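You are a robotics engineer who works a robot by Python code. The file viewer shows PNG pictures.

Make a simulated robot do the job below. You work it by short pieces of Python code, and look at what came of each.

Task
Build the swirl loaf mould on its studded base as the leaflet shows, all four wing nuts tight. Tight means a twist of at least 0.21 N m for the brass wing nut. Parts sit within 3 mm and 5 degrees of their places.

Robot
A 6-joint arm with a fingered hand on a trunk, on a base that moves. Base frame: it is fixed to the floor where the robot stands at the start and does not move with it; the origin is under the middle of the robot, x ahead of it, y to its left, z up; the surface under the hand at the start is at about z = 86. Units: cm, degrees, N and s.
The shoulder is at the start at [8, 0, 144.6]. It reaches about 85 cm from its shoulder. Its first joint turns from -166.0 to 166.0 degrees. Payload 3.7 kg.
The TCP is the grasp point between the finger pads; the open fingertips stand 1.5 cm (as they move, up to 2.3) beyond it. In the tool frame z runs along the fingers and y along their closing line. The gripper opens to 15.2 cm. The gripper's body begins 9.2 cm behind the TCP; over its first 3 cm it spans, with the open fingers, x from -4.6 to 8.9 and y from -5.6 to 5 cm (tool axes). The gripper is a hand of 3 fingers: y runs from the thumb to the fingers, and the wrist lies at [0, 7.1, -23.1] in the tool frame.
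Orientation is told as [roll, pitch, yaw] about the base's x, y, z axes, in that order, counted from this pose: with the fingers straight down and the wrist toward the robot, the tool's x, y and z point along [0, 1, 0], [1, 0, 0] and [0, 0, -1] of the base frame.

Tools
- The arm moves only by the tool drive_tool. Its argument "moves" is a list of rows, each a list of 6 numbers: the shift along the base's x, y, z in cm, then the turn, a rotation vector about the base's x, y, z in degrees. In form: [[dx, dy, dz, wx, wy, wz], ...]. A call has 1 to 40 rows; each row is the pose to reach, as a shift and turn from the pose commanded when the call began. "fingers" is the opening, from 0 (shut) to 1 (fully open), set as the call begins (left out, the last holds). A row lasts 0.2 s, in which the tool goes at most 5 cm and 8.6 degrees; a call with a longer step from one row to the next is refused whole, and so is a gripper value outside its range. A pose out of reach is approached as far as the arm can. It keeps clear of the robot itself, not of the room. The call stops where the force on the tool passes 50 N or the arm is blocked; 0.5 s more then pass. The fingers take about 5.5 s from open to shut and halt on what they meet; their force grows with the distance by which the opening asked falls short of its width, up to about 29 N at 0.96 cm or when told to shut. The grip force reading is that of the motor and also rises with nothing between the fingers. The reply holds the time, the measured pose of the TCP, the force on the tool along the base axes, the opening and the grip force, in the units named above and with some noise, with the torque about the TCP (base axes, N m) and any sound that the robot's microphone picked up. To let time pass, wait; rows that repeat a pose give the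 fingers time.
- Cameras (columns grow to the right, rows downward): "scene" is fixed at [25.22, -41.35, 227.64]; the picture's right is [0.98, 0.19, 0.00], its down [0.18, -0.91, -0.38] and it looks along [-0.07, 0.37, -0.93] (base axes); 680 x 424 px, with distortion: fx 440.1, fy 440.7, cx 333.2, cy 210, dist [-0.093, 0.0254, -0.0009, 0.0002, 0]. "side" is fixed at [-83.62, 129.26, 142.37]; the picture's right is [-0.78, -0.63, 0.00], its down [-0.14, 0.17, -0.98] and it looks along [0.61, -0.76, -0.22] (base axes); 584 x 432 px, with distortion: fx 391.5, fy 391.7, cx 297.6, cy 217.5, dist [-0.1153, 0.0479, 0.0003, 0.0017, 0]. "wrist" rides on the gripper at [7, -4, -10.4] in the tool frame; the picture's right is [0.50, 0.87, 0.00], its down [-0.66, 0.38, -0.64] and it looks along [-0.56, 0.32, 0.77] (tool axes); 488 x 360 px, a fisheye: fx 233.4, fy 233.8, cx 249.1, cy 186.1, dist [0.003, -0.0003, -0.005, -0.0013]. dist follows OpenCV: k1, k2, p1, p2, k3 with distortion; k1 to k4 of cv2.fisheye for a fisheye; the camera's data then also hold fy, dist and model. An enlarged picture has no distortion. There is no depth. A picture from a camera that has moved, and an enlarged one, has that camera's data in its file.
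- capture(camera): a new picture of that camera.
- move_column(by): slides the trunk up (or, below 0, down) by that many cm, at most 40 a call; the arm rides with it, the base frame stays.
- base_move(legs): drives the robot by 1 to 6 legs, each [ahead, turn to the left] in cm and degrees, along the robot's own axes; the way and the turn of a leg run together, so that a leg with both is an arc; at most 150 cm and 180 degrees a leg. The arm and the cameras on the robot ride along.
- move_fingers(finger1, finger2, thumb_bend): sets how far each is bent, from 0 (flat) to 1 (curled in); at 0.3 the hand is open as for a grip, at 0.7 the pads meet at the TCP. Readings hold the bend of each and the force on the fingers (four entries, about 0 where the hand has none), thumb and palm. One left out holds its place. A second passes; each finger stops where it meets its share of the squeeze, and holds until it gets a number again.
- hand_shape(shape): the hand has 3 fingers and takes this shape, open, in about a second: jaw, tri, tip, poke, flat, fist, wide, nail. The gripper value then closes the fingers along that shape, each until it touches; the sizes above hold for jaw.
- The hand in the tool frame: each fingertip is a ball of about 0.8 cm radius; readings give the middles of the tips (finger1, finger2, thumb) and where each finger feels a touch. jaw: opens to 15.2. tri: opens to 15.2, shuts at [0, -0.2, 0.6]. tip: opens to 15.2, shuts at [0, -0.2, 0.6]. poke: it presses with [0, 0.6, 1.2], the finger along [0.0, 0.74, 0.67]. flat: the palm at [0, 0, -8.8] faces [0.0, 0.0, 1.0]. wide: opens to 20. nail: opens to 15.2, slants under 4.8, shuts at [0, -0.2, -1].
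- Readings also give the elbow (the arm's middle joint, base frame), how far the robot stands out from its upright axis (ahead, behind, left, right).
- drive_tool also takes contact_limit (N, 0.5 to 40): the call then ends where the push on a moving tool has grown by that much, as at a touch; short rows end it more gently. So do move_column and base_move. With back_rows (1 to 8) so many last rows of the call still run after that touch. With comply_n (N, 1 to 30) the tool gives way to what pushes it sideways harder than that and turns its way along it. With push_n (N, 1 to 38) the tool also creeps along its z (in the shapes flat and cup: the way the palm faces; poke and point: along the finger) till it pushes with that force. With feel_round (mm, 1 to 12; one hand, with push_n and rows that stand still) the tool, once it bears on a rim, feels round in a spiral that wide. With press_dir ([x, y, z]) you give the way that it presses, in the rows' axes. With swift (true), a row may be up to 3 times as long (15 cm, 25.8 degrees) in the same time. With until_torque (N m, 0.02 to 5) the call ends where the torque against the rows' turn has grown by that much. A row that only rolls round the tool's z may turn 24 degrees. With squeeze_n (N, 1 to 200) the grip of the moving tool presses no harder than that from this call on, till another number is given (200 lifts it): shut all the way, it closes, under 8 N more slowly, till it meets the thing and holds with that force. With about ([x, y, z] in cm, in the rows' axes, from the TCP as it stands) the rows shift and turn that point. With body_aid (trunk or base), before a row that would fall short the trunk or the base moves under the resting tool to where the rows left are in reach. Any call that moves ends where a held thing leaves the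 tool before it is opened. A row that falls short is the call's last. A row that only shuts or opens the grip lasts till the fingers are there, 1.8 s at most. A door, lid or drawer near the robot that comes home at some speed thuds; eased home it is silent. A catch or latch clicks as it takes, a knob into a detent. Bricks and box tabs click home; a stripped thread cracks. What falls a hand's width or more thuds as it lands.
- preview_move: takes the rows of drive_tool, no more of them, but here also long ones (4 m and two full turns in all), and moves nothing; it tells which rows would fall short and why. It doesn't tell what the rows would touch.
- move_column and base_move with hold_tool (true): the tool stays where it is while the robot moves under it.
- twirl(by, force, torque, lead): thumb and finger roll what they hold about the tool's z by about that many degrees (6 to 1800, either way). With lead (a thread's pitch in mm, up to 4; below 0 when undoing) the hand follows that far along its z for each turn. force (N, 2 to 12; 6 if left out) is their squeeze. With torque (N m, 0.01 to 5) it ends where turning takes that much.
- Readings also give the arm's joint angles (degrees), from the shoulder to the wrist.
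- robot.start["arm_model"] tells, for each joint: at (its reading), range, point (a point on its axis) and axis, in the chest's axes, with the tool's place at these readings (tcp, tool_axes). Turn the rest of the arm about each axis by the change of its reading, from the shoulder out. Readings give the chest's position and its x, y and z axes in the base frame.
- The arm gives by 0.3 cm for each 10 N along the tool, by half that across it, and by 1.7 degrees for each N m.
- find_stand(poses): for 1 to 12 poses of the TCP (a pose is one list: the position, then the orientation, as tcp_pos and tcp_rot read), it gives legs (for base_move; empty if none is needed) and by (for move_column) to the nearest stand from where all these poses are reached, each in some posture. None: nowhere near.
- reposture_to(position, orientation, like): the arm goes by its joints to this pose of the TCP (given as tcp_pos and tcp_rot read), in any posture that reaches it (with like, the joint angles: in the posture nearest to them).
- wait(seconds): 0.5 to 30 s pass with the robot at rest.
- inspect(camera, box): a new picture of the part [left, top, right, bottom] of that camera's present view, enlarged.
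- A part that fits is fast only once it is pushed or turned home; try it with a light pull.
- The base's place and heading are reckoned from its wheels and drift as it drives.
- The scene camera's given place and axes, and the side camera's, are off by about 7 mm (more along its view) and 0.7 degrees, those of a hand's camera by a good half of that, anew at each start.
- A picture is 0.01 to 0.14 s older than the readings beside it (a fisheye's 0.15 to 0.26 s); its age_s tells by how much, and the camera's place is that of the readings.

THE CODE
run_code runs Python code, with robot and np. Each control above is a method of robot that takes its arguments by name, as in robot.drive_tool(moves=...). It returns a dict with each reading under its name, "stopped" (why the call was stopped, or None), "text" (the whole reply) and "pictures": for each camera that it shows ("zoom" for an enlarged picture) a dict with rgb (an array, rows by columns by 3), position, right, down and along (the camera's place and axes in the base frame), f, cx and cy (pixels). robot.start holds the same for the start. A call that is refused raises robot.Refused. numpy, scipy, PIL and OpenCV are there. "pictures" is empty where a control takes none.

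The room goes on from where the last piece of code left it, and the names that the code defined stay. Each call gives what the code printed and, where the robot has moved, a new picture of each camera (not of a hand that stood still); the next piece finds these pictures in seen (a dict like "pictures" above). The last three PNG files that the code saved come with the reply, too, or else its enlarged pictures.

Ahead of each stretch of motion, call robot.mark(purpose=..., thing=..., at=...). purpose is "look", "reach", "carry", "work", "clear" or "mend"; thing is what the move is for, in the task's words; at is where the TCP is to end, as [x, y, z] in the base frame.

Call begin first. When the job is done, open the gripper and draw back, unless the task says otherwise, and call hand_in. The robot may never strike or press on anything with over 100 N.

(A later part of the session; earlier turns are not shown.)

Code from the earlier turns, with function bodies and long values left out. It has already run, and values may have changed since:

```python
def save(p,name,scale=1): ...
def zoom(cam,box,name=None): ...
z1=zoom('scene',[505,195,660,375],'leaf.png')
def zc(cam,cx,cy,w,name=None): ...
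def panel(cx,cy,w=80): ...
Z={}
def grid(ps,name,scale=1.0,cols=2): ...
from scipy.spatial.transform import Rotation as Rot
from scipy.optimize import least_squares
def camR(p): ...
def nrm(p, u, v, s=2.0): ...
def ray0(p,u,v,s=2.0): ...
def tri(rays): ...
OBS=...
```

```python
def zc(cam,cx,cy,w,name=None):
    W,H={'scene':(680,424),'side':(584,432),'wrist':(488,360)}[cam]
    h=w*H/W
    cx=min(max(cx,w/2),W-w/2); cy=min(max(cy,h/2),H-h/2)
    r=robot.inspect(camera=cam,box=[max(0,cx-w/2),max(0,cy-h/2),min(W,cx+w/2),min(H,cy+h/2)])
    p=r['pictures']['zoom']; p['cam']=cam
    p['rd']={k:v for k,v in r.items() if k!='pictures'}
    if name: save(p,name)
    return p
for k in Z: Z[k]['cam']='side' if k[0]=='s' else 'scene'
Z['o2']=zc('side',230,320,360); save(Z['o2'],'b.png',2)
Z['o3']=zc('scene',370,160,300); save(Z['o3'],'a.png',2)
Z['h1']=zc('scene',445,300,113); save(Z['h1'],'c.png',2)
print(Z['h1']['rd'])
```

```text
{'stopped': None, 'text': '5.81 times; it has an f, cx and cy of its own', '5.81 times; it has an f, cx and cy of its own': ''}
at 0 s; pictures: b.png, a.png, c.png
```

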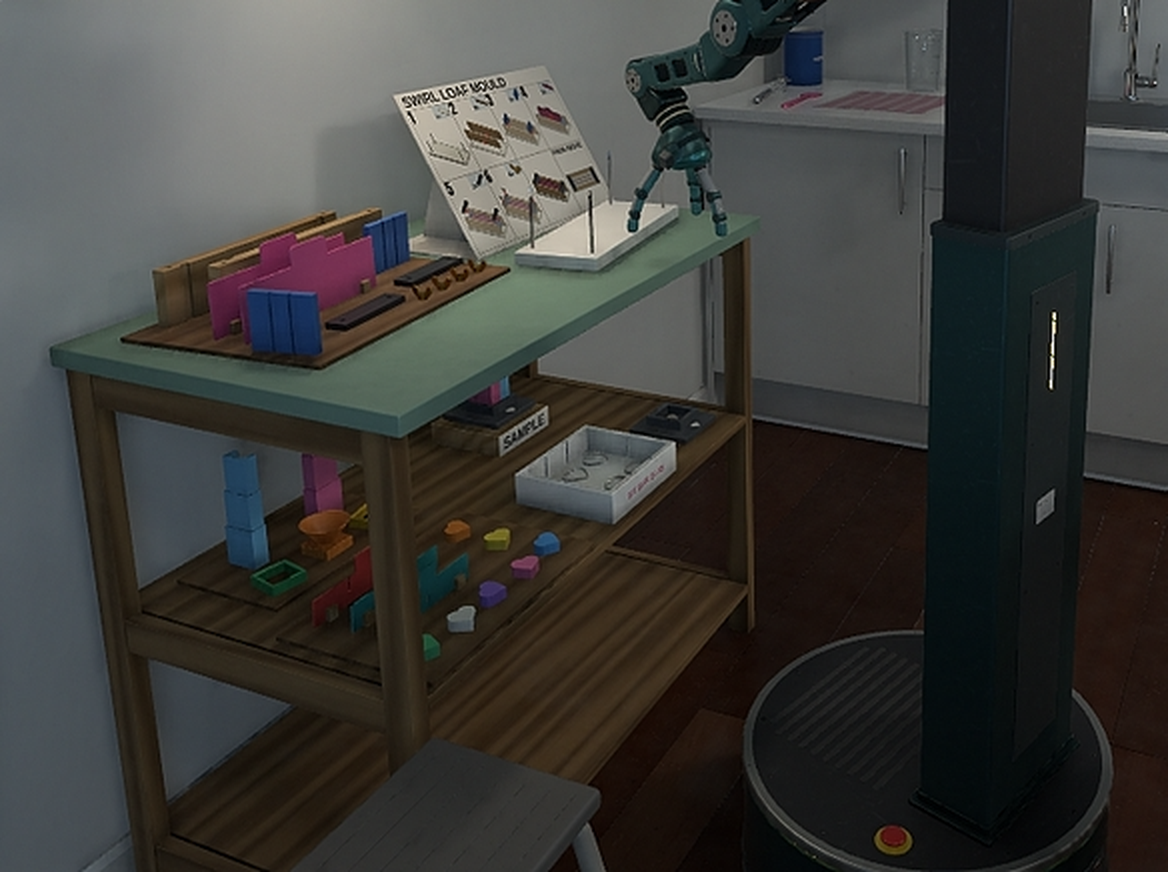

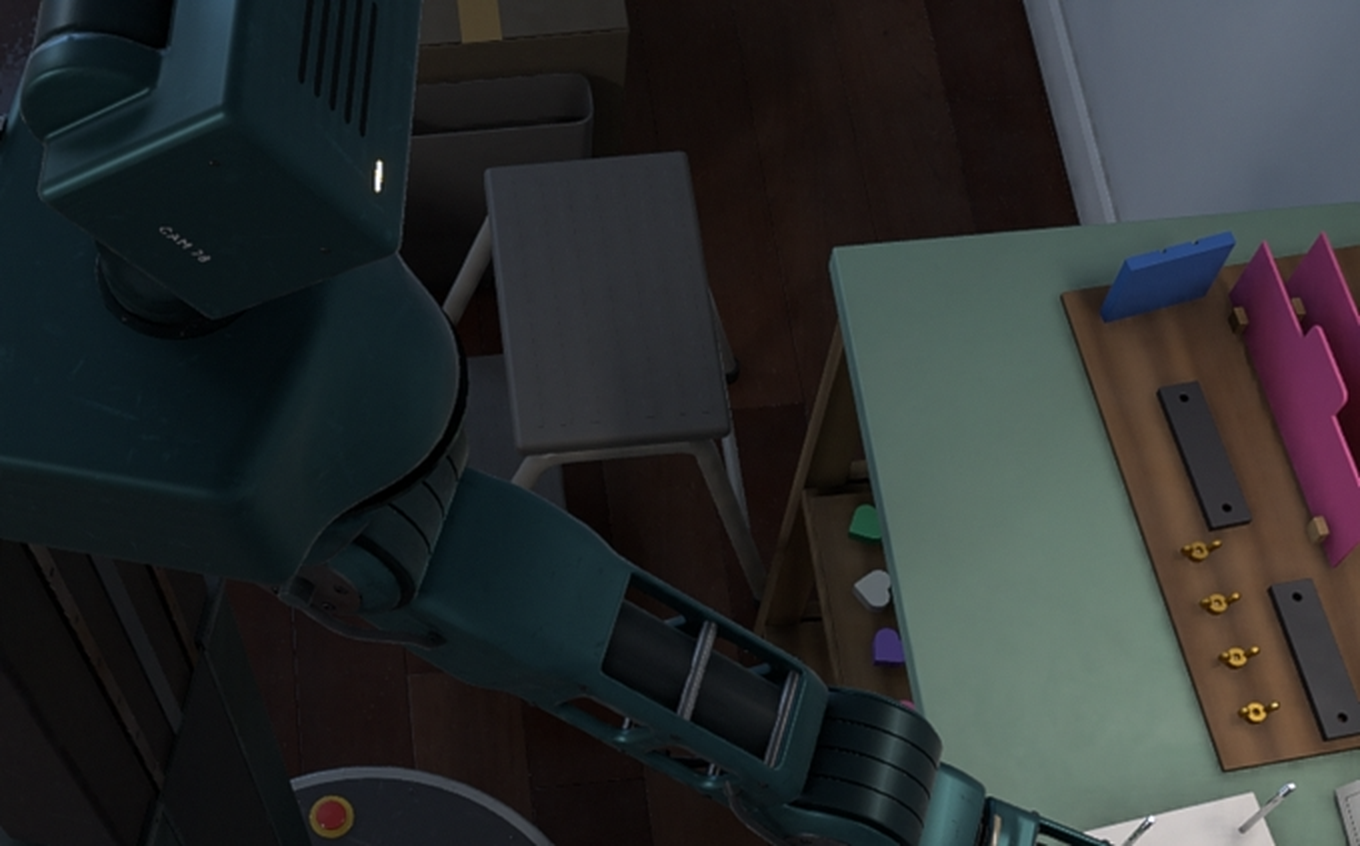

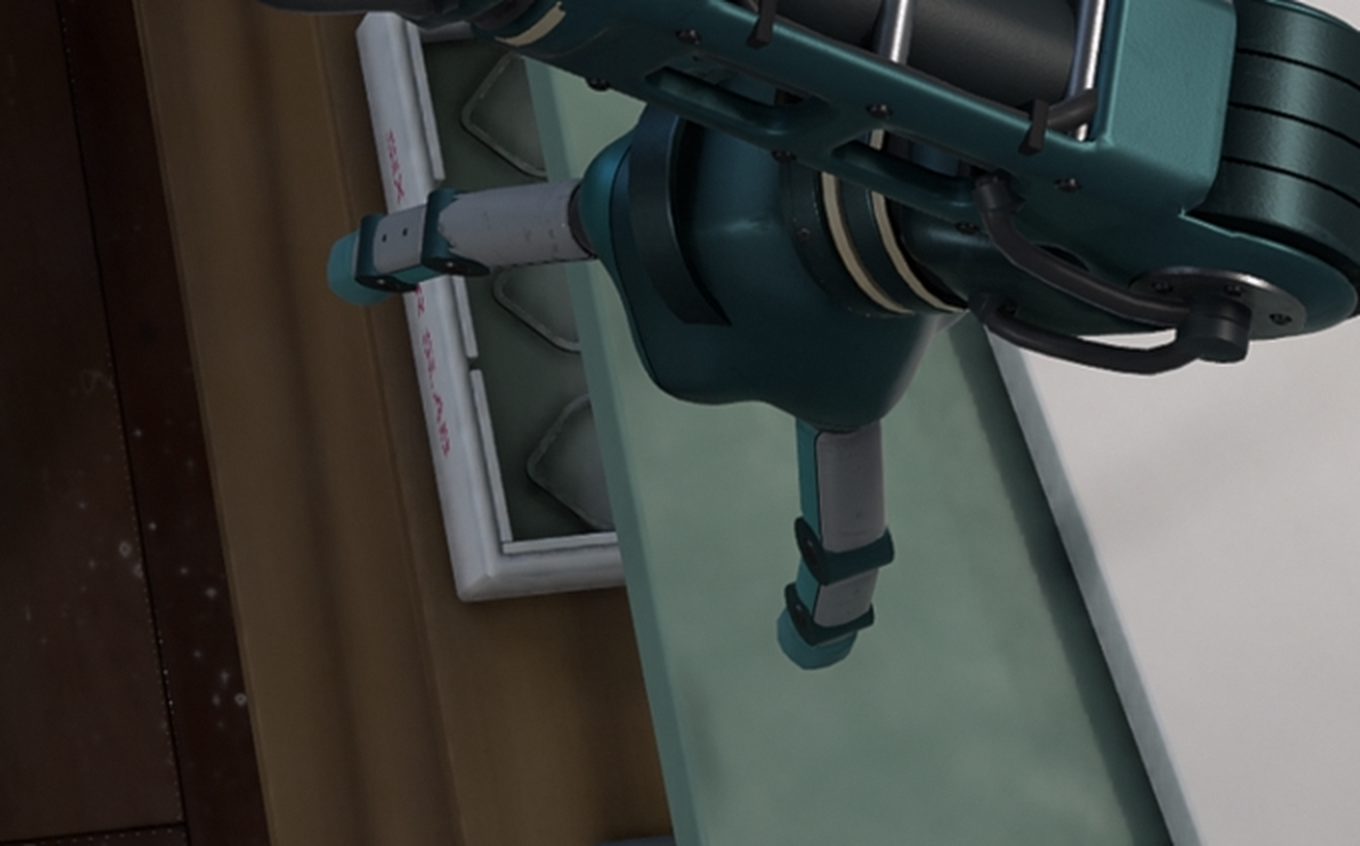

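```python
OBS['f2']=[('h1',814,637),('s2',853,541)]
OBS['th']=[('h1',360,271),('s2',951,622)]
OBS['f1']=[('s2',606,608)]
OBS['tabNL']=[('o3',836,246),('s1',806,760)]
OBS['tabNR']=[('o1',962,813),('s2',1102,567)]
OBS['stoolA']=[('o3',728,434),('o2',432,738)]
OBS['stoolB']=[('o3',515,449),('o2',602,789)]
OBS['estop']=[('o3',331,816),('o2',893,836)]
OBS['leafBL']=[('b1',1131,137),('s1',1008,356)]
Z['leaf']=z1; z1['cam']='scene'
OBS['leafTL']=[('leaf',459*2,28*2),('o2',393,95)]
OBS['leafTR']=[('leaf',583*2,371*2),('o2',544,66)]
CAM={c:dict(p0=np.array(robot.start['pictures'][c]['position'],float),R0=camR(robot.start['pictures'][c]),x=np.zeros(6)) for c in ('scene','side')}
def campose(c,x=None):
    C=CAM[c]; x=C['x'] if x is None else x
    return C['p0']+C['R0']@x[:3], C['R0']@Rot.from_rotvec(np.radians(x[3:6])).as_matrix()
def proj(p,X,s=2.0,x=None):
    o,R=campose(p['cam'],x); q=(np.asarray(X,float)-o)@R
    return np.stack([(q[...,0]/q[...,2]*p['f']+p['cx']+0.5)*s-0.5,(q[...,1]/q[...,2]*p['f']+p['cy']+0.5)*s-0.5],-1)
def ray(p,u,v,s=2.0):
    o,R=campose(p['cam']); return o,R@nrm(p,u,v,s)
def onz(p,u,v,z,s=2.0):
    o,d=ray(p,u,v,s); return o+d*(z-o[2])/d[2]
R00=np.array([[0,1,0],[1,0,0],[0,0,-1.]]).T
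def toolR(rpy): return Rot.from_euler('xyz',rpy,degrees=True).as_matrix()@R00
s=robot.start
tips=np.array(s['tcp_pos'])+np.array(s['fingertips'])@toolR(s['tcp_rot']).T
KNOWN={'f1':tips[0],'f2':tips[1],'th':tips[2]}
LEVEL=[['stFL_top','stNL_top','stFR_top'],['stFL_bot','stFR_bot','stNR_bot','baseFL','baseFR','baseNR'],['sideF_hL','sideN_hL','sideF_hR','sideN_hR','end1_a','end1_b','end1_c','end2_a','end2_b'],['bar1_hL','bar1_hR','bar2_hL','bar2_hR'],['divN_L','divF_L','divN_R','divF_R'],['trayNL','trayFL','trayNR'],['tabNL','tabNR']]
VERT=[('stFL_top','stFL_bot'),('stFR_top','stFR_bot')]
def BA():
    names=list(OBS)
    X0=[KNOWN[k] if k in KNOWN else tri([ray(Z[a],u,v) for a,u,v in OBS[k]])[0] for k in names]
    def res(q):
        xs={'scene':q[:6],'side':q[6:12]};P=dict(zip(names,q[12:].reshape(-1,3)))
        r=[q[:12]/np.array([.6,.6,1.0,.5,.5,.5]*2)]
        for k in names:
            for a,u,v in OBS[k]:
                r.append((proj(Z[a],P[k],x=xs[Z[a]['cam']])-[u,v])/1.5)
            if k in KNOWN: r.append((P[k]-KNOWN[k])/0.1)
        for L in LEVEL:
            z=np.array([P[k][2] for k in L]); r.append((z-z.mean())/0.02)
        for a,b in VERT: r.append((P[a]-P[b])[:2]/0.02)
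        return np.concatenate(r)
    sol=least_squares(res,np.concatenate([CAM['scene']['x'],CAM['side']['x'],np.ravel(X0)]),loss='soft_l1')
    q=sol.x; CAM['scene']['x']=q[:6];CAM['side']['x']=q[6:12]
    return dict(zip(names,q[12:].reshape(-1,3)))
P=BA()
print(CAM['scene']['x'],CAM['side']['x'])
for k in P: print(k,P[k],[np.round(proj(Z[a],P[k])-[u,v],1) for a,u,v in OBS[k]])
print(tips)
print('stool feet',onz(Z['o3'],765,610,0),onz(Z['o3'],735,378,0),'leg',onz(Z['o3'],757,632,0),onz(Z['o1'],824,795,0),onz(Z['o1'],826,811,0))
print('wall',onz(Z['o3'],1025,0,0),onz(Z['o3'],1078,222,0),onz(Z['o1'],1200,795,0))
```

```text
[-0.31  0.07  0.12  0.59 -0.08  0.3 ] [ 0.04 -0.19  1.43  0.36 -0.25 -0.05]
stFL_top [69.51 12.01 98.55] [array([-0.3,  0.2]), array([ 0.2, -0.8])]
stNL_top [60.11  7.72 98.55] [array([-0.4,  0.5]), array([-0.9,  0.7])]
stFR_top [ 82.11 -15.66  98.55] [array([-0.2, -0. ]), array([-0.6, -1. ])]
stFL_bot [69.51 12.   88.46] [array([ 0.8, -0.7]), array([0.5, 0.7])]
stFR_bot [ 82.11 -15.66  88.46] [array([-0.1,  0.3]), array([0. , 1.2])]
stNR_bot [ 72.69 -19.93  88.46] [array([-0.4,  0.4]), array([-1. ,  0.7])]
baseFL [70.19 15.15 88.45] [array([-0.8,  0.5]), array([-1.8, -1.6])]
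baseFR [ 84.93 -17.27  88.45] [array([-0.4,  0.2]), array([-0.9, -1.9])]
baseNR [ 72.01 -23.11  88.45] [array([-0.3,  0.1]), array([-0.6, -0.7])]
sideF_hL [82.49 62.42 94.72] [array([ 0.2, -0.2]), array([0.5, 0.5])]
sideN_hL [78.84 56.77 94.72] [array([ 0., -0.]), array([0.1, 0.1])]
sideF_hR [93.51 34.06 94.72] [array([ 0.1, -0.1]), array([ 0.2, -0.1])]
sideN_hR [89.67 28.33 94.72] [array([-0.1,  0. ]), array([-0.1, -0.1])]
bar1_hL [63.3  48.89 87.77] [array([ 0.4, -0.4]), array([0.9, 0.5])]
bar1_hR [67.29 39.31 87.76] [array([ 0.1, -0.2]), array([ 0.2, -0.2])]
bar2_hL [73.08 32.45 87.77] [array([ 0.3, -0.3]), array([0.8, 0.4])]
bar2_hR [76.87 22.84 87.77] [array([0., 0.]), array([0. , 0.5])]
end1_a [56.07 56.42 94.72] [array([-0.5,  0.6]), array([-1.4, -0.7])]
end1_b [64.21 60.74 94.72] [array([ 0.1, -0.2]), array([ 0.2, -0. ])]
end1_c [56.57 55.44 94.72] [array([ 0.3, -0.7]), array([ 1. , -0.5])]
end2_a [80.74 33.77 94.73] [array([ 0.3, -0.2]), array([0.9, 2.6])]
end2_b [84.01 25.24 94.72] [array([-0.1,  0.3]), array([-0.5,  0.5])]
divN_L [67.   60.38 94.52] [array([-0. ,  0.1]), array([-0.1,  0.1])]
divF_L [71.63 62.22 94.52] [array([ 0., -0.]), array([0., 0.])]
divN_R [76.39 36.1  94.52] [array([ 0.3, -0.3]), array([0.7, 0.4])]
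divF_R [81.03 37.96 94.52] [array([-0.2,  0.2]), array([-0.4, -0.4])]
trayNL [52.87 57.94 86.65] [array([-0.5,  0.5]), array([-1.1, -0.7])]
trayFL [82.47 69.48 86.65] [array([-0.4,  0.5]), array([-0.9, -0.9])]
trayNR [68.59 17.26 86.65] [array([ 0.4, -0.3]), array([1.4, 0.9])]
f2 [ 57.7  -13.51  91.67] [array([ 0.4, -0.8]), array([1.6, 0.2])]
th [44.98 -6.2  91.73] [array([0.6, 0.1]), array([0.3, 0.1])]
f1 [57.69  1.17 91.71] [array([0.5, 0.1])]
tabNL [33.4  59.36 85.95] [array([-1.2,  1.8]), array([-0.7, -0.1])]
tabNR [ 60.92 -33.5   85.94] [array([ 0.4, -0.4]), array([ 0.3, -0.3])]
stoolA [27.77 61.28 48.16] [array([ 1.5, -0.9]), array([3.5, 0.6])]
stoolB [ 6.13 54.93 48.65] [array([-0.,  0.]), array([-0., -0.])]
estop [-7.4  19.13 25.73] [array([-0.8,  0.3]), array([-1.1, -0. ])]
leafBL [76.88 17.32 86.77] [array([ 0.2, -0.2]), array([0.6, 0.3])]
leafTL [ 91.22  21.61 112.47] [array([ 0.1, -0.2]), array([0.5, 0.4])]
leafTR [103.02 -18.39 112.2 ] [array([ 0.1, -0.1]), array([0.5, 0.3])]
[[ 57.65   1.13  91.69]
 [ 57.67 -13.46  91.68]
 [ 45.07  -6.22  91.73]]
stool feet [36.78 64.26  0.  ] [28.02 97.35  0.  ] leg [36.21 61.03  0.  ] [ 62.69 -30.15   0.  ] [ 63.23 -32.25   0.  ]
wall [ 60.53 168.9    0.  ] [ 71.28 131.18   0.  ] [116.73 -19.68   0.  ]
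at 0 s; pictures: none, as the robot has not moved
```

```python
AM=robot.start['arm_model']
def rv(ax,deg): 
    ax=np.asarray(ax,float); return Rot.from_rotvec(ax/np.linalg.norm(ax)*np.radians(deg)).as_matrix()
def Rz(d):
    c,s=np.cos(np.radians(d)),np.sin(np.radians(d)); return np.array([[c,-s,0],[s,c,0],[0,0,1.]])
def Ry(d):
    c,s=np.cos(np.radians(d)),np.sin(np.radians(d)); return np.array([[c,0,s],[0,1,0],[-s,0,c]])
def Rx(d):
    c,s=np.cos(np.radians(d)),np.sin(np.radians(d)); return np.array([[1,0,0],[0,c,-s],[0,s,c]])
def FK(q):
    R=np.eye(3);t=np.zeros(3)
    for i in range(7):
        if i==2: continue
        Ri=rv(AM['axis'][i],q[i]-AM['at'][i]);p=np.array(AM['point'][i])
        t=t+R@(p-Ri@p);R=R@Ri
    return R@np.array(AM['tcp'])+t,R@np.array(AM['tool_axes']).T
L1,L2=34.31,26.41
WT=np.array([0,7.07,-23.05]); A7=np.array([0,-0.6428,0.766])
def IK(pos,R,S,head=0):
    W=np.asarray(pos)+R@WT-np.asarray(S)
    az=np.degrees(np.arctan2(W[1],W[0]));h=np.hypot(W[0],W[1]);d=np.linalg.norm(W)
    dd=min(d,L1+L2-1e-6)
    pl=np.degrees(np.arctan2(-W[2],h))
    a1=np.degrees(np.arccos(np.clip((L1**2+dd**2-L2**2)/(2*L1*dd),-1,1)));a2=np.degrees(np.arccos(np.clip((L2**2+dd**2-L1**2)/(2*L2*dd),-1,1)))
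    j2=84.14-(pl+a1); e=pl-a2-7.64; j4=90-j2-e
    F=Rz(az)@Ry(e); a=F.T@R@A7
    j6=-np.degrees(np.arccos(np.clip(a[0],-1,1))); j5=np.degrees(np.arctan2(a[1],-a[2]))
    G=F@Rx(j5)@Ry(-j6); x=G.T@R[:,0]
    j7=np.degrees(np.arctan2(x[2],x[1]))
    E=np.asarray(S)+Rz(az)@Ry(pl+a1)@np.array([L1,0,0])
    return np.array([-(az-head),j2,0,j4,j5,j6,j7]),d,E
q,d,E=IK(s['tcp_pos'],toolR(s['tcp_rot']),np.array(s['chest position'])+[8,0,0]);print(q,d,E,s['joint angles'])
for yaw in (60,120,-150):
    Rt=Ry(-10)@toolR([0,0,yaw]);q,d,E=IK([55,10,100],Rt,[8,0,144.55]);p_,R_=FK(q);print(q,p_+[0,0,144.55],np.degrees(Rot.from_matrix(R_@Rt.T).magnitude()))
for pose in ([88,48.2,93,0,0,-158.7],[88,48.2,93,0,0,21.3],[84.25,42.5,93,0,0,-158.7],[84.25,42.5,93,0,0,141.3],[82.1,-15.7,99,0,0,90]):
    print(pose,robot.find_stand(poses=[pose])['text'])
print(robot.preview_move(moves=[[0,0,5,0,0,0],[0,0,10,0,0,0],[0,0,15,0,0,0]])['text'])
print(robot.preview_move(moves=[[0,0,2,0,0,30],[0,0,6,0,0,60],[0,0,15,0,0,100]])['text'])
```

```text
[   6.68   51.19    0.     22.95   -4.71 -113.98   -7.04] 60.51701578581173 [ 36.48  -3.38 125.89] [6.7, 49.9, 0.0, 25.5, -4.7, -115.2, -7.2]
[ -19.13   36.48    0.     70.14  -34.63 -124.94  -53.4 ] [ 54.99  10.   100.01] 0.00843928510986651
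[ -22.2    24.35    0.     89.08  -43.47  -95.09 -105.96] [ 54.99  10.   100.01] 0.007900369010475621
[ -9.92  15.84   0.   101.64  12.24 -70.07 158.93] [ 54.99  10.   100.01] 0.010027663857904977
[88, 48.2, 93, 0, 0, -158.7] legs: None
by: None
[88, 48.2, 93, 0, 0, 21.3] legs: None
by: None
[84.25, 42.5, 93, 0, 0, -158.7] legs: None
by: None
[84.25, 42.5, 93, 0, 0, 141.3] legs: None
by: None
[82.1, -15.7, 99, 0, 0, 90] legs: [[22.5, 0.0]]
by: -20.0
would fall short: row 1, 2, 3 (row 1: joint 5 at its end (1 is at the shoulder); short by 4.8 cm and 0.0 degrees; no clear posture reaches the last pose from here; with body_aid the robot looks for a place from which the rows are in reach)
fingertips at the last pose, as now bent (base frame): [[57.6, 1.1, 106.7], [57.6, -13.5, 106.7], [45.0, -6.2, 106.7]]
would fall short: row 1, 2, 3 (row 1: joint 5 at its end (1 is at the shoulder); short by 1.8 cm and 25.0 degrees; another posture of the arm reaches the last pose; with body_aid the robot looks for a place from which the rows are in reach)
fingertips at the last pose, as now bent (base frame): [[45.5, -3.3, 106.7], [59.9, -0.7, 106.7], [54.9, -14.4, 106.7]]
at 0 s; pictures: scene, wrist, side
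```

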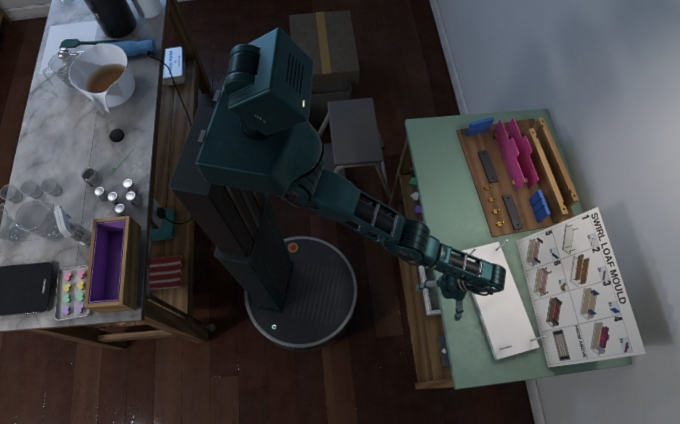

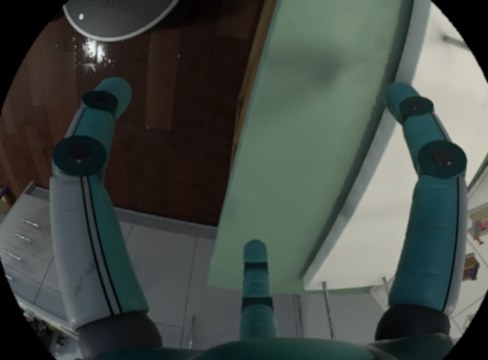

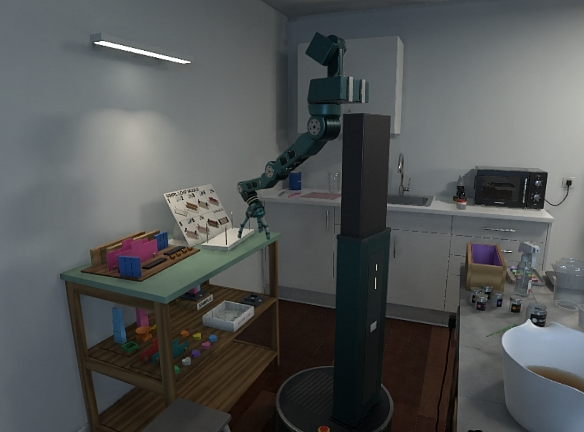

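```python
def bright(p,g=0.55):
    return (255*(p['rgb']/255.)**g).astype(np.uint8)
Z['o4']=zc('side',240,360,200); save(bright(Z['o4']),'a.png',2)
Z['o5']=zc('scene',350,315,260); save(bright(Z['o5']),'b.png',2)
TA=16.5
def T(X):
    X=np.asarray(X,float); return Rz(-TA)@X
def Ti(X): return Rz(TA)@np.asarray(X,float)
for k in P: print(k,T(P[k]))
```

```text
stFL_top [70.06 -8.23 98.55]
stNL_top [59.83 -9.67 98.55]
stFR_top [ 74.28 -38.34  98.55]
stFL_bot [70.05 -8.23 88.46]
stFR_bot [ 74.28 -38.34  88.46]
stNR_bot [ 64.03 -39.76  88.46]
baseFL [71.6  -5.41 88.45]
baseFR [ 76.52 -40.68  88.45]
baseNR [ 62.48 -42.61  88.45]
sideF_hL [96.82 36.42 94.72]
sideN_hL [91.71 32.04 94.72]
sideF_hR [99.33  6.1  94.72]
sideN_hR [94.02  1.69 94.72]
bar1_hL [74.58 28.89 87.77]
bar1_hR [75.68 18.58 87.76]
bar2_hL [79.29 10.35 87.77]
bar2_hR [80.19  0.07 87.77]
end1_a [69.78 38.17 94.72]
end1_b [78.82 40.01 94.72]
end1_c [69.99 37.09 94.72]
end2_a [87.01  9.45 94.73]
end2_b [87.72  0.34 94.72]
divN_L [81.39 38.86 94.52]
divF_L [86.35 39.32 94.52]
divN_R [83.5  12.92 94.52]
divF_R [88.48 13.38 94.52]
trayNL [67.15 40.54 86.65]
trayFL [98.8  43.2  86.65]
trayNR [70.67 -2.93 86.65]
f2 [ 51.49 -29.35  91.67]
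th [ 41.36 -18.72  91.73]
f1 [ 55.65 -15.26  91.71]
tabNL [48.89 47.43 85.95]
tabNR [ 48.9  -49.42  85.94]
stoolA [44.03 50.87 48.16]
stoolB [21.48 50.93 48.65]
estop [-1.67 20.44 25.73]
leafBL [78.63 -5.23 86.77]
leafTL [ 93.6   -5.18 112.47]
leafTR [ 93.55 -46.89 112.2 ]
at 0 s; pictures: a.png, b.png
```

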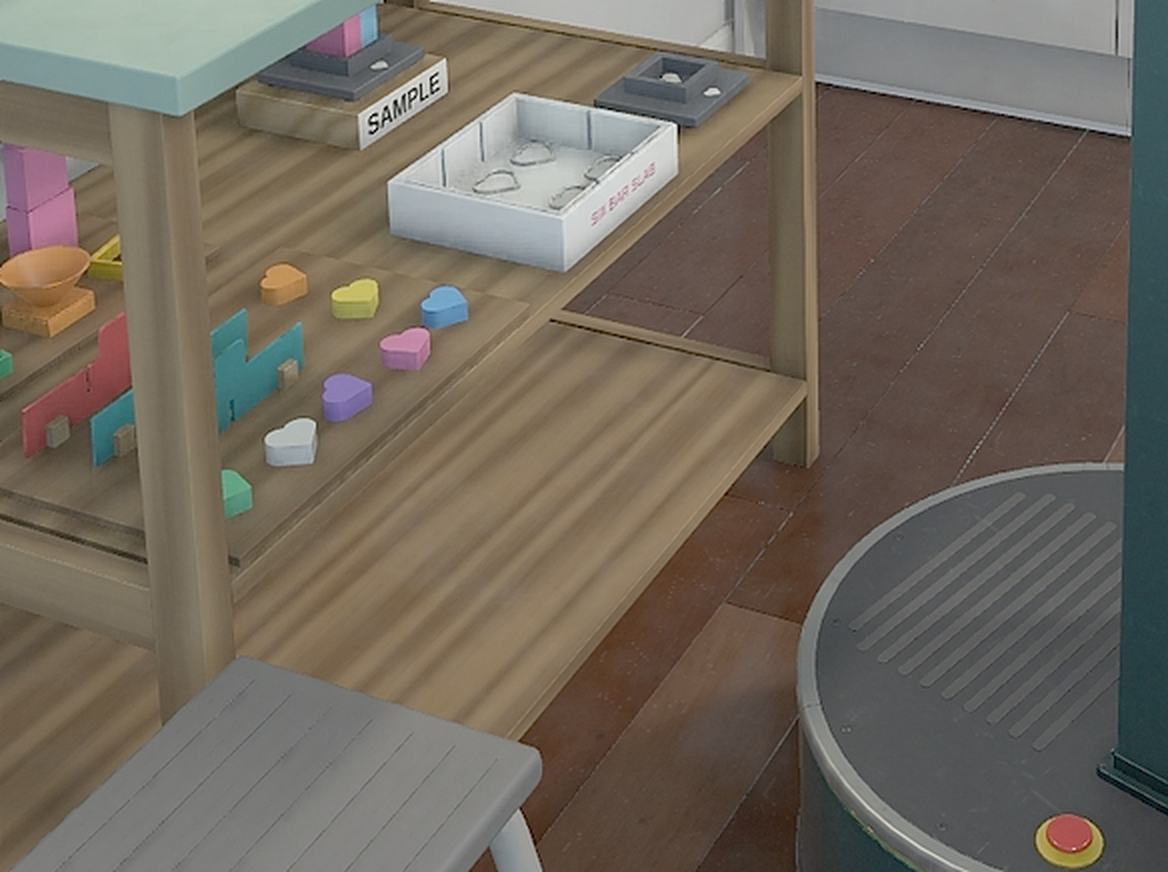

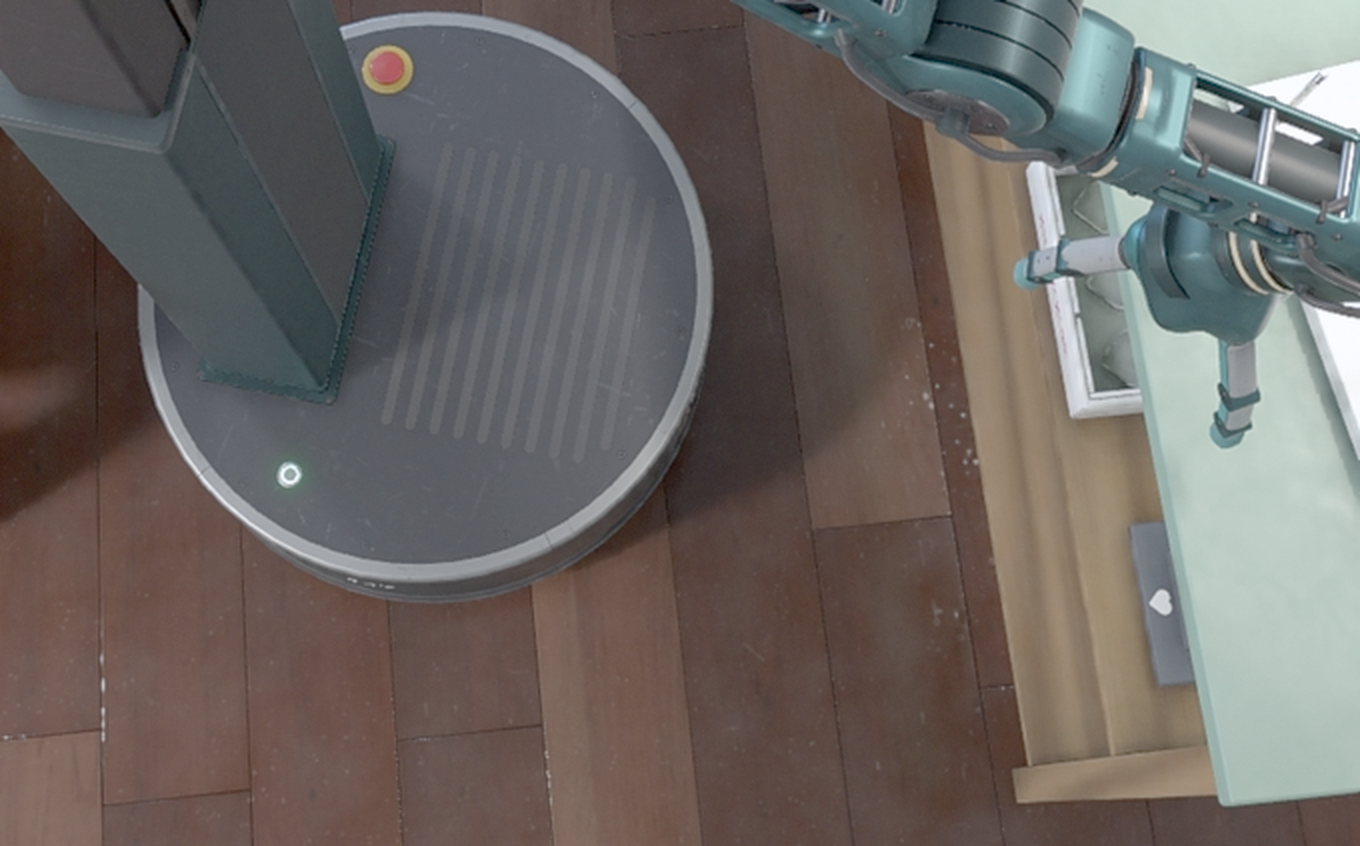

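```python
X,e=tri([ray(Z['o5'],1029,765),ray(Z['o4'],806,381)]);print('shelf',T(X),e)
X,e=tri([ray(Z['o5'],1013,769),ray(Z['o4'],807,466)]);print('leg',T(X),e)
for z in (23,24):
    pts=np.array([onz(Z['o5'],u,v,z) for u,v in [(713,275),(440,11),(138,300),(640,103),(198,477)]])
    sol=least_squares(lambda q:np.hypot(pts[:,0]-q[0],pts[:,1]-q[1])-q[2],[0,0,26]);print(sol.x,sol.fun)
print('estop',onz(Z['o5'],386,68,25.7),'led',onz(Z['o5'],289,474,24))
def margin(q,d):
    # >0 is feasible; in rough degrees
    return min((60.3-d)*5,q[5]+115,172-abs(q[6]),147-q[3],q[1]+66,124-q[1],164-abs(q[4]))
def Rtool(psi,tilt=0,tdir=0):
    # tool yaw psi; fingers lean by tilt toward direction tdir
    return Rz(tdir)@Ry(-tilt)@Rz(-tdir)@Rz(psi)@R00
jobs={'sN>N':((92.9,16.9,93.3),4.35,(61.9,-24.7,95.1),8.0),'sN>F':((92.9,16.9,93.3),4.35,(72.2,-23.3,95.1),188.0),
      'sF>F':((98.1,21.25,93.3),4.7,(72.2,-23.3,95.1),8.0),'sF>N':((98.1,21.25,93.3),4.7,(61.9,-24.7,95.1),188.0)}
for name,(p0,a0,p1,a1) in jobs.items():
  for fam in (120,180,240):
    for tilt in (0,5,10,15,20):
        R0=Rtool(a0+fam,tilt,a0);R1=Rz(a1-a0)@R0
        best=[];bp=[]
        for v in range(-10,23,2):
            for z in range(112,149,4):
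                S=[30.5,v,z]
                qs=[IK(np.array(p)+[0,0,dz],R,S) for p,R,dz in ((p0,R0,0),(p0,R0,12),(p1,R1,11),(p1,R1,0))]
                m=[margin(q,d) for q,d,E in qs]
                bp.append((min(m[:2]),v,z))
                if np.ptp([q[6] for q,d,E in qs])<200: best.append((min(m),v,z))
        if max(bp)[0]>0: print(name,fam,tilt,'pick',np.round(max(bp)),'both',np.round(max(best)) if best else None)
```

```text
shelf [ 51.01 -46.11  11.38] [0.037653043291398056, 0.03765304329140462]
leg [ 51.24 -46.32   0.8 ] [0.1508617275805338, 0.15086172758051844]
[ 0.45  0.41 26.54] [ 0.08  0.06  0.01 -0.13 -0.03]
[ 0.57  0.21 26.41] [ 0.08  0.06  0.01 -0.12 -0.03]
estop [-7.4  19.17 25.7 ] led [ -7.61 -18.91  24.  ]
sN>N 120 0 pick [  7.  22. 124.] both [ -5.   8. 128.]
sN>N 120 5 pick [ 17.  22. 120.] both [ -2.   8. 132.]
sN>N 120 10 pick [ 22.  22. 128.] both [  1.   6. 132.]
sN>N 120 15 pick [ 25.  22. 132.] both [  3.   4. 132.]
sN>N 120 20 pick [ 30.  22. 132.] both [  5.   2. 132.]
sN>N 180 0 pick [  4.  -2. 124.] both [  1.  22. 136.]
sN>N 180 5 pick [  8.  -6. 124.] both [  2.  22. 140.]
sN>N 180 10 pick [ 11. -10. 120.] both [  4.  22. 144.]
sN>N 180 15 pick [ 13. -10. 128.] both [  5.  22. 144.]
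sN>N 180 20 pick [ 13. -10. 128.] both [  4.  22. 140.]
sN>N 240 0 pick [  2.  10. 124.] both [ -9.  22. 124.]
sN>N 240 5 pick [ 12.  10. 120.] both [-11.  22. 132.]
sN>N 240 10 pick [ 20.   6. 124.] both [ -8.  20. 140.]
sN>N 240 15 pick [ 25.   0. 124.] both [ -6.  18. 144.]
sN>N 240 20 pick [ 29.  -4. 124.] both [ -6.  18. 144.]
sN>F 120 0 pick [  7.  22. 124.] both [-18.  10. 136.]
sN>F 120 5 pick [ 17.  22. 120.] both [-18.   8. 136.]
sN>F 120 10 pick [ 22.  22. 128.] both [-19.   4. 140.]
sN>F 120 15 pick [ 25.  22. 132.] both [-20.   2. 140.]
sN>F 120 20 pick [ 30.  22. 132.] both [-21.  -2. 140.]
sN>F 180 0 pick [  4.  -2. 124.] both [-13.  12. 136.]
sN>F 180 5 pick [  8.  -6. 124.] both [-12.  12. 132.]
sN>F 180 10 pick [ 11. -10. 120.] both [-15.  10. 132.]
sN>F 180 15 pick [ 13. -10. 128.] both [-17.   4. 136.]
sN>F 180 20 pick [ 13. -10. 128.] both [-21.   2. 136.]
sN>F 240 0 pick [  2.  10. 124.] both [-31.  22. 144.]
sN>F 240 5 pick [ 12.  10. 120.] both [-21.  20. 144.]
sN>F 240 10 pick [ 20.   6. 124.] both [-27.  16. 148.]
sN>F 240 15 pick [ 25.   0. 124.] both [-26.  12. 148.]
sN>F 240 20 pick [ 29.  -4. 124.] both [-27.   8. 148.]
sF>F 120 10 pick [  0.  22. 120.] both [ -1.  20. 120.]
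sF>F 120 15 pick [ 10.  22. 120.] both [  4.  14. 120.]
sF>F 120 20 pick [ 19.  22. 120.] both [  8.  12. 120.]
sF>F 180 10 pick [  3.   4. 124.] both [ -1.  22. 136.]
sF>F 180 15 pick [  7.   0. 120.] both [ -1.  22. 136.]
sF>F 180 20 pick [  8.  -2. 120.] both [ -0.  22. 140.]
sF>F 240 15 pick [  6.  14. 120.] both [ -4.  20. 120.]
sF>F 240 20 pick [ 15.  14. 120.] both [ -2.  20. 116.]
sF>N 120 10 pick [  0.  22. 120.] both [-21.  16. 136.]
sF>N 120 15 pick [ 10.  22. 120.] both [-21.  14. 140.]
sF>N 120 20 pick [ 19.  22. 120.] both [-22.  12. 140.]
sF>N 180 10 pick [  3.   4. 124.] both [-16.  14. 140.]
sF>N 180 15 pick [  7.   0. 120.] both [-14.  12. 144.]
sF>N 180 20 pick [  8.  -2. 120.] both [-16.  10. 144.]
sF>N 240 15 pick [  6.  14. 120.] both [-38.  22. 148.]
sF>N 240 20 pick [ 15.  14. 120.] both [-31.  18. 148.]
at 0 s; pictures: none, as the robot has not moved
```

```python
def IKv(pos,R,S):
    W=np.asarray(pos)+R@WT-S
    az=np.arctan2(W[...,1],W[...,0]);h=np.hypot(W[...,0],W[...,1]);d=np.linalg.norm(W,axis=-1);dd=np.minimum(d,L1+L2-1e-6)
    pl=np.arctan2(-W[...,2],h)
    a1=np.arccos(np.clip((L1**2+dd**2-L2**2)/(2*L1*dd),-1,1));a2=np.arccos(np.clip((L2**2+dd**2-L1**2)/(2*L2*dd),-1,1))
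    e=pl-a2-np.radians(7.64)
    f=np.stack([np.cos(az)*np.cos(e),np.sin(az)*np.cos(e),-np.sin(e)],-1);l=np.stack([-np.sin(az),np.cos(az),0*az],-1);n=np.cross(f,l)
    a=R@A7; j6=-np.degrees(np.arccos(np.clip(f@a,-1,1)))
    y=np.cross(f,a);y/=np.linalg.norm(y,axis=-1,keepdims=True);z=np.cross(a,y)
    j7=np.degrees(np.arctan2(z@R[:,0],y@R[:,0]))
    j4=13.5+np.degrees(a1+a2)
    m=np.minimum.reduce([(60.5-d)*5,j6+115,172-abs(j7),147-j4])
    return m,j7
def Rgrip(a0,fam,tilt=0,lean=0):
    return Rz(a0)@Ry(-tilt)@Rx(lean)@Rz(fam)@R00
jobs={'sN>N':((92.9,16.9,93.8),4.35,(61.9,-24.7,95.6),8.0,11),'sF>F':((98.1,21.25,93.8),4.7,(72.2,-23.3,95.6),8.0,11),
 'e1>R':((74.4,38.55,93.8),101.5,(68.9,-37.1,95.6),98,9),'e1>L':((74.4,38.55,93.8),101.5,(65.2,-10.9,95.6),278,9),
 'e2>R':((87.9,4.94,93.8),4.5,(68.9,-37.1,95.6),-82,9),'e2>L':((87.9,4.94,93.8),4.5,(65.2,-10.9,95.6),98,9),
 'dN':((82.45,25.9,96),4.65,(65.7,-24.2,97.8),8,9),'dNr':((82.45,25.9,96),4.65,(68.4,-23.8,97.8),188,9),
 'dF':((87.4,26.35,96),4.65,(68.4,-23.8,97.8),8,9),'dFr':((87.4,26.35,96),4.65,(65.7,-24.2,97.8),188,9),
 'b1>L':((75.13,23.73,88),6.1,(64.95,-8.95,98),98,2),'b1>Lr':((75.13,23.73,88),6.1,(64.95,-8.95,98),278,2),
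 'b1>R':((75.13,23.73,88),6.1,(69.15,-39.05,98),98,2),'b1>Rr':((75.13,23.73,88),6.1,(69.15,-39.05,98),278,2),
 'b2>L':((79.74,5.2,88),5,(64.95,-8.95,98),98,2),'b2>Lr':((79.74,5.2,88),5,(64.95,-8.95,98),278,2),
 'b2>R':((79.74,5.2,88),5,(69.15,-39.05,98),98,2),'b2>Rr':((79.74,5.2,88),5,(69.15,-39.05,98),278,2)}
us=np.array([31,28,25,22,19]);vs=np.arange(-25,25,1.);zs=np.arange(112,148.1,2)
SS=np.stack(np.meshgrid(us,vs,zs,indexing='ij'),-1)
def feas(name,fam,tilt,lean):
    p0,a0,p1,a1,h=jobs[name];R0=Rgrip(a0,fam,tilt,lean);R1=Rz(a1-a0)@R0
    o=[IKv(np.array(p)+[0,0,dz],R,SS) for p,R,dz in ((p0,R0,0),(p0,R0,9),(p1,R1,h),(p1,R1,0))]
    out=[]
    for sg in (1,-1):
        ms=[np.where(sg*j>0,m,-99) for m,j in o]
        out.append(np.minimum(np.minimum(ms[0],ms[1]).max(-1),np.minimum(ms[2],ms[3]).max(-1)))
    return np.maximum(*out)
for name in jobs:
    for fam in range(0,360,60):
        for tilt in ({'sN>N':(0,5),'sF>F':(10,15)}.get(name,(0,))):
            txt=''
            for lean in ((-30,-20,-10,0,10,20,30) if name[0]!='b' else (0,)):
                M=feas(name,fam,tilt,lean)
                if M.max()>0:
                    i,j=np.unravel_index(M.argmax(),M.shape);ok=vs[M[0]>0]
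                    txt+=f' | l{lean}: {M.max():.0f}@{us[i]},{vs[j]:.0f}'+(f' [{ok.min():.0f},{ok.max():.0f}]' if len(ok) else '')
            if txt: print(name,fam,tilt,txt)
```

```text
sN>N 120 0  | l10: 1@31,4 [3,4] | l20: 2@31,2 [0,5] | l30: 3@31,0 [-2,4]
sN>N 120 5  | l-30: 3@31,12 [11,13] | l-20: 1@31,8 [7,9] | l-10: 2@31,5 [4,6] | l0: 3@31,2 [1,5] | l10: 4@31,0 [-3,5] | l20: 5@31,-3 [-6,5] | l30: 6@31,-6 [-9,4]
sN>N 180 0  | l-30: 11@31,24 [13,24] | l-20: 8@31,24 [15,24] | l-10: 5@31,24 [18,24] | l0: 4@31,24 [20,24] | l10: 4@31,24 [19,24] | l20: 1@31,20 [19,21]
sN>N 180 5  | l-30: 11@31,24 [13,24] | l-20: 8@31,24 [15,24] | l-10: 4@31,24 [19,24] | l0: 6@31,24 [19,24] | l10: 6@31,24 [16,24] | l20: 4@31,21 [15,21] | l30: 1@31,17 [15,17]
sN>N 240 0  | l-30: 9@31,24 [15,24] | l-20: 3@31,22 [20,24]
sN>N 240 5  | l-30: 10@31,24 [9,24] | l-20: 5@28,20 [19,24] | l-10: 0@28,17
sF>F 120 10  | l-20: 1@31,24 [23,24] | l-10: 0@31,19 [19,20] | l0: 2@31,17 [15,20] | l10: 3@31,18 [13,21] | l20: 3@31,18 [11,20] | l30: 1@31,14 [11,17]
sF>F 120 15  | l-30: 4@31,24 [21,24] | l-20: 5@31,20 [17,24] | l-10: 5@31,15 [12,21] | l0: 6@31,12 [8,23] | l10: 7@31,10 [4,23] | l20: 8@31,8 [1,21] | l30: 8@31,15 [-1,18]
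sF>F 180 10  | l-30: 1@31,24 [23,24] | l-20: 1@31,24 [23,24] | l-10: 0@31,24 [24,24] | l0: 1@31,24 [23,24] | l10: 1@31,22 [20,22]
sF>F 180 15  | l-30: 1@31,24 [24,24] | l-20: 1@31,24 [24,24] | l0: 2@31,24 [22,24] | l10: 3@31,22 [19,23] | l20: 2@31,19 [16,19] | l30: 1@31,15 [-13,15]
sF>F 240 10  | l-30: 5@31,24 [16,24] | l-20: 5@31,23 [13,24] | l-10: 3@31,17 [11,20]
sF>F 240 15  | l-30: 15@31,23 [8,24] | l-20: 12@31,15 [5,24] | l-10: 7@31,12 [2,24] | l0: 3@31,8 [-1,12] | l10: 0@31,-2 [-2,3]
e1>R 0 0  | l-30: 17@25,15 [-6,22] | l-20: 11@25,15 [0,21] | l-10: 7@28,16 [7,19] | l0: 2@31,16 [16,17]
e1>R 60 0  | l-30: 1@28,-13 [-13,-11]
e1>R 120 0  | l-30: 7@25,9 [1,13] | l-20: 4@22,6 [5,12] | l-10: 2@25,7 [9,11] | l0: 1@28,7 [9,9]
e1>R 180 0  | l-30: 3@22,-11
e1>R 300 0  | l-30: 2@25,12
e1>L 240 0  | l-30: 7@22,20 [10,16] | l-20: 2@25,16 [9,11]
e2>R 120 0  | l0: 3@31,-4 [-6,8] | l10: 9@31,1 [-7,12] | l20: 13@31,1 [-10,15] | l30: 17@31,6 [-16,17]
e2>R 180 0  | l-30: 3@31,-17 [-19,-2] | l-20: 7@31,-18 [-22,-3] | l-10: 9@31,-21 [-25,-4] | l0: 12@31,-21 [-25,-6] | l10: 16@31,-24 [-25,-4] | l20: 19@31,-25 [-25,2] | l30: 22@31,-25 [-25,6]
e2>R 240 0  | l-30: 14@31,1 [-16,8] | l-20: 17@31,5 [-15,12] | l-10: 16@31,3 [-15,14] | l0: 16@31,1 [-15,17] | l10: 17@31,-1 [-16,18] | l20: 19@31,-4 [-18,17] | l30: 21@31,-8 [-22,13]
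dN 120 0  | l-30: 9@25,17 [5,17] | l-20: 7@28,8 [2,12] | l-10: 7@28,5 [-2,10] | l0: 8@31,0 [-5,9] | l10: 10@31,-2 [-9,9] | l20: 11@31,-5 [-12,12] | l30: 12@28,-4 [-16,16]
dN 180 0  | l-30: 9@25,24 [11,24] | l-20: 4@25,24 [17,24]
dN 240 0  | l-30: 13@25,17 [8,24] | l-20: 8@22,13 [16,24] | l-10: 5@22,8 [17,17] | l0: 3@22,3 | l20: 0@31,-23 [-23,-22] | l30: 3@31,-24 [-25,-22]
dNr 180 0  | l20: 0@31,16 [16,16] | l30: 4@31,19 [15,24]
dNr 300 0  | l30: 0@31,4 [-12,5]
dF 120 0  | l-30: 7@31,15 [12,23] | l-20: 5@31,11 [9,16] | l-10: 5@31,8 [6,13] | l0: 6@31,5 [3,12] | l10: 8@31,3 [-1,12] | l20: 10@31,0 [-4,17] | l30: 11@31,-3 [-8,17]
dF 180 0  | l-30: 9@31,24 [15,24] | l-20: 5@31,24 [19,24]
dF 240 0  | l-30: 13@28,18 [3,24] | l-20: 8@28,15 [11,24] | l-10: 4@28,12 [14,18] | l0: 0@28,8
dFr 180 0  | l20: 2@31,20 [18,24] | l30: 6@31,23 [15,24]
b1>Lr 120 0  | l0: 10@28,24 [19,24]
b1>Lr 180 0  | l0: 15@31,3 [-12,13]
b1>Lr 240 0  | l0: 17@31,24 [10,24]
b1>Lr 300 0  | l0: 6@31,-13 [-18,12]
b1>Rr 120 0  | l0: 9@31,-3 [-13,7]
b1>Rr 180 0  | l0: 24@31,-10 [-24,13]
b1>Rr 240 0  | l0: 23@31,1 [-17,15]
b1>Rr 300 0  | l0: 6@31,-13 [-18,7]
b2>L 180 0  | l0: 2@19,10
b2>Lr 120 0  | l0: 10@28,24 [19,24]
b2>Lr 180 0  | l0: 8@19,-19 [-12,-5]
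b2>Lr 240 0  | l0: 12@31,20 [10,24]
b2>Lr 300 0  | l0: 2@31,-20 [-25,-12]
b2>Rr 120 0  | l0: 10@31,-7 [-13,7]
b2>Rr 180 0  | l0: 19@31,-24 [-25,-5]
b2>Rr 240 0  | l0: 23@31,1 [-17,15]
b2>Rr 300 0  | l0: 2@31,-20 [-25,-12]
at 0 s; pictures: none, as the robot has not moved
```

```python
from scipy.spatial.transform import Slerp
ST={'r':robot.start,'cp':np.array([53.39,-6.15,92.3]),'cR':R00.copy()}
LOG=[]
def meas(r=None):
    r=r or ST['r']; return np.array(r['tcp_pos'],float),toolR(r['tcp_rot'])
def upd(r,show=True,sync=False):
    ST['r']=r; LOG.append({k:v for k,v in r.items() if k!='pictures'})
    if sync or r['stopped']: ST['cp'],ST['cR']=meas(r)
    if show:
        skip=('elbow','stands out','chest axes','shape','trunk travel','robot x','chest pos') if show is True else ()
        print('; '.join(l for l in r['text'].split('\n') if not l.startswith(skip)))
    return r
def rows_from(poses):
    return [list(map(float,np.r_[p-ST['cp'],np.degrees(Rot.from_matrix(R@ST['cR'].T).as_rotvec())])) for p,R in poses]
def resample(dense,step=3.5,ang=7.0,ease=True):
    d=[0]
    for (p0,R0),(p1,R1) in zip(dense[:-1],dense[1:]):
        d.append(d[-1]+max(np.linalg.norm(p1-p0)/step,np.degrees(Rot.from_matrix(R1@R0.T).magnitude())/ang,1e-9))
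    d=np.array(d);Lt=d[-1]
    if ease and Lt>3:
        n=int(np.ceil(Lt-2.0));w=np.r_[0.4,0.75,np.ones(n),0.6,0.3]
    else: w=np.ones(max(1,int(np.ceil(Lt))))
    ts=np.minimum(np.cumsum(w)/w.sum()*Lt,Lt)
    ps=np.array([p for p,R in dense]);sl=Slerp(d,Rot.from_matrix([R for p,R in dense]))
    return [(np.array([np.interp(t,d,ps[:,k]) for k in range(3)]),sl(t).as_matrix()) for t in ts]
def shoulder(r=None):
    r=r or ST['r'];A=np.array(r['chest axes']);h=r['robot x, y, heading'][2]
    return np.array(r['chest position'])+Rz(h)@[8,0,0],h
def check(poses,dz=0):
    S,h=shoulder();S=S+[0,0,dz];o=[IK(p,R,S,h) for p,R in poses]
    q=np.array([a[0] for a in o]);d=np.array([a[1] for a in o]);E=np.array([a[2] for a in o])
    print(f'n={len(poses)} dmax={d.max():.1f} j6min={q[:,5].min():.1f} j7 {q[:,6].min():.1f}..{q[:,6].max():.1f} j4 {q[:,3].min():.0f}..{q[:,3].max():.0f} elbow zmin={E[:,2].min():.0f}')
    return d.max()<60.65 and q[:,5].min()>-115 and abs(q[:,6]).max()<172
def run(poses,show=True,**kw):
    rows=rows_from(poses)
    r=robot.drive_tool(moves=rows,**kw)
    ST['cp'],ST['cR']=np.array(poses[-1][0],float),poses[-1][1].copy()
    upd(r,show,sync=any(k in kw for k in('push_n','comply_n')))
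    if show:
        p,R=meas(); print('err to goal',p-poses[-1][0],np.degrees(Rot.from_matrix(R@poses[-1][1].T).as_rotvec()))
    return r
# trunk heights for the two sides from the planned stand
for name,fam,tilt,lean in (('sN>N',180,4,5),('sN>N',180,4,0),('sN>N',180,3,-20),('sF>F',180,14,8),('sF>F',180,14,12),('dN',180,0,-28),('dF',180,0,-28),('e1>R',0,0,-25)):
    p0,a0,p1,a1,h=jobs[name];R0=Rgrip(a0,fam,tilt,lean);R1=Rz(a1-a0)@R0
    zz=np.arange(116,149,4.);S=np.array([[30.7,22,z] for z in zz])
    print(name,tilt,lean,zz)
    for p,R,dz in ((p0,R0,0),(p0,R0,9),(p1,R1,h),(p1,R1,0)): print('    ',np.round(IKv(np.array(p)+[0,0,dz],R,S)[0]))
```

```text
sN>N 4 5 [116. 120. 124. 128. 132. 136. 140. 144. 148.]
     [ -1.  -0.   1.   3.   4.   6.   6.  -2. -12.]
     [-3. -2. -1. -0.  1.  2.  4.  6.  8.]
     [ 0.  1.  3.  6.  9. 12. 16. 18. 12.]
     [  5.   8.  11.  15.  19.  14.   7.  -1. -10.]
sN>N 4 0 [116. 120. 124. 128. 132. 136. 140. 144. 148.]
     [  0.   1.   1.   2.   3.   4.   6.  -0. -10.]
     [-1. -1. -0.  1.  1.  2.  3.  4.  6.]
     [-1.  1.  3.  5.  9. 12. 17. 22. 21.]
     [ 5.  8. 11. 16. 20. 23. 16.  8. -2.]
sN>N 3 -20 [116. 120. 124. 128. 132. 136. 140. 144. 148.]
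     [  5.   4.   3.   1.  -1.  -4.  -8.  -2. -12.]
     [ 7.  6.  6.  4.  3.  2. -0. -3. -6.]
     [-2.  1.  4.  8. 12. 17. 23. 28. 34.]
     [ 7. 11. 16. 21. 27. 33. 39. 37. 26.]
sF>F 14 8 [116. 120. 124. 128. 132. 136. 140. 144. 148.]
     [ -2.  -1.   1.   3.   6.   4.  -4. -13. -23.]
     [-4. -4. -2. -1.  0.  3.  5.  6. -2.]
     [ 6.  9. 11. 11. 10.  7.  4. -1. -7.]
     [ 11.  10.   8.   5.   0.  -6. -13. -21. -30.]
sF>F 14 12 [116. 120. 124. 128. 132. 136. 140. 144. 148.]
     [ -2.  -0.   2.   5.   9.   2.  -6. -15. -25.]
     [-5. -4. -2. -1.  2.  4.  8.  4. -4.]
     [ -1.   2.   3.   3.   2.  -0.  -4.  -9. -15.]
     [  3.   3.   1.  -3.  -7. -13. -20. -28. -37.]
dN 0 -28 [116. 120. 124. 128. 132. 136. 140. 144. 148.]
     [ 8.  6.  3. -0. -4. -7. -5.  0.  6.]
     [ 2.  6.  9.  6.  4.  0. -3. -6. -6.]
     [ 1.  4.  8. 13. 18. 23. 29. 36. 42.]
     [ 9. 14. 19. 25. 31. 37. 44. 43. 32.]
dF 0 -28 [116. 120. 124. 128. 132. 136. 140. 144. 148.]
     [ 4.  2. -1. -3. -7. -5. -1.  5.  3.]
     [ 8.  7.  5.  3.  0. -3. -6. -6. -2.]
     [ 4.  7. 11. 16. 21. 26. 32. 38. 45.]
     [12. 17. 22. 27. 34. 40. 46. 37. 27.]
e1>R 0 -25 [116. 120. 124. 128. 132. 136. 140. 144. 148.]
     [-12.  -9.  -5.  -1.   3.   8.  14.  19.  25.]
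     [-16. -15. -13. -10.  -6.  -2.   2.   7.  12.]
     [ -2.   1.   2.   2.   0.  -3.  -7. -12. -19.]
     [  2.   1.  -1.  -4.  -8. -14. -20. -28. -37.]
at 0 s; pictures: none, as the robot has not moved
```

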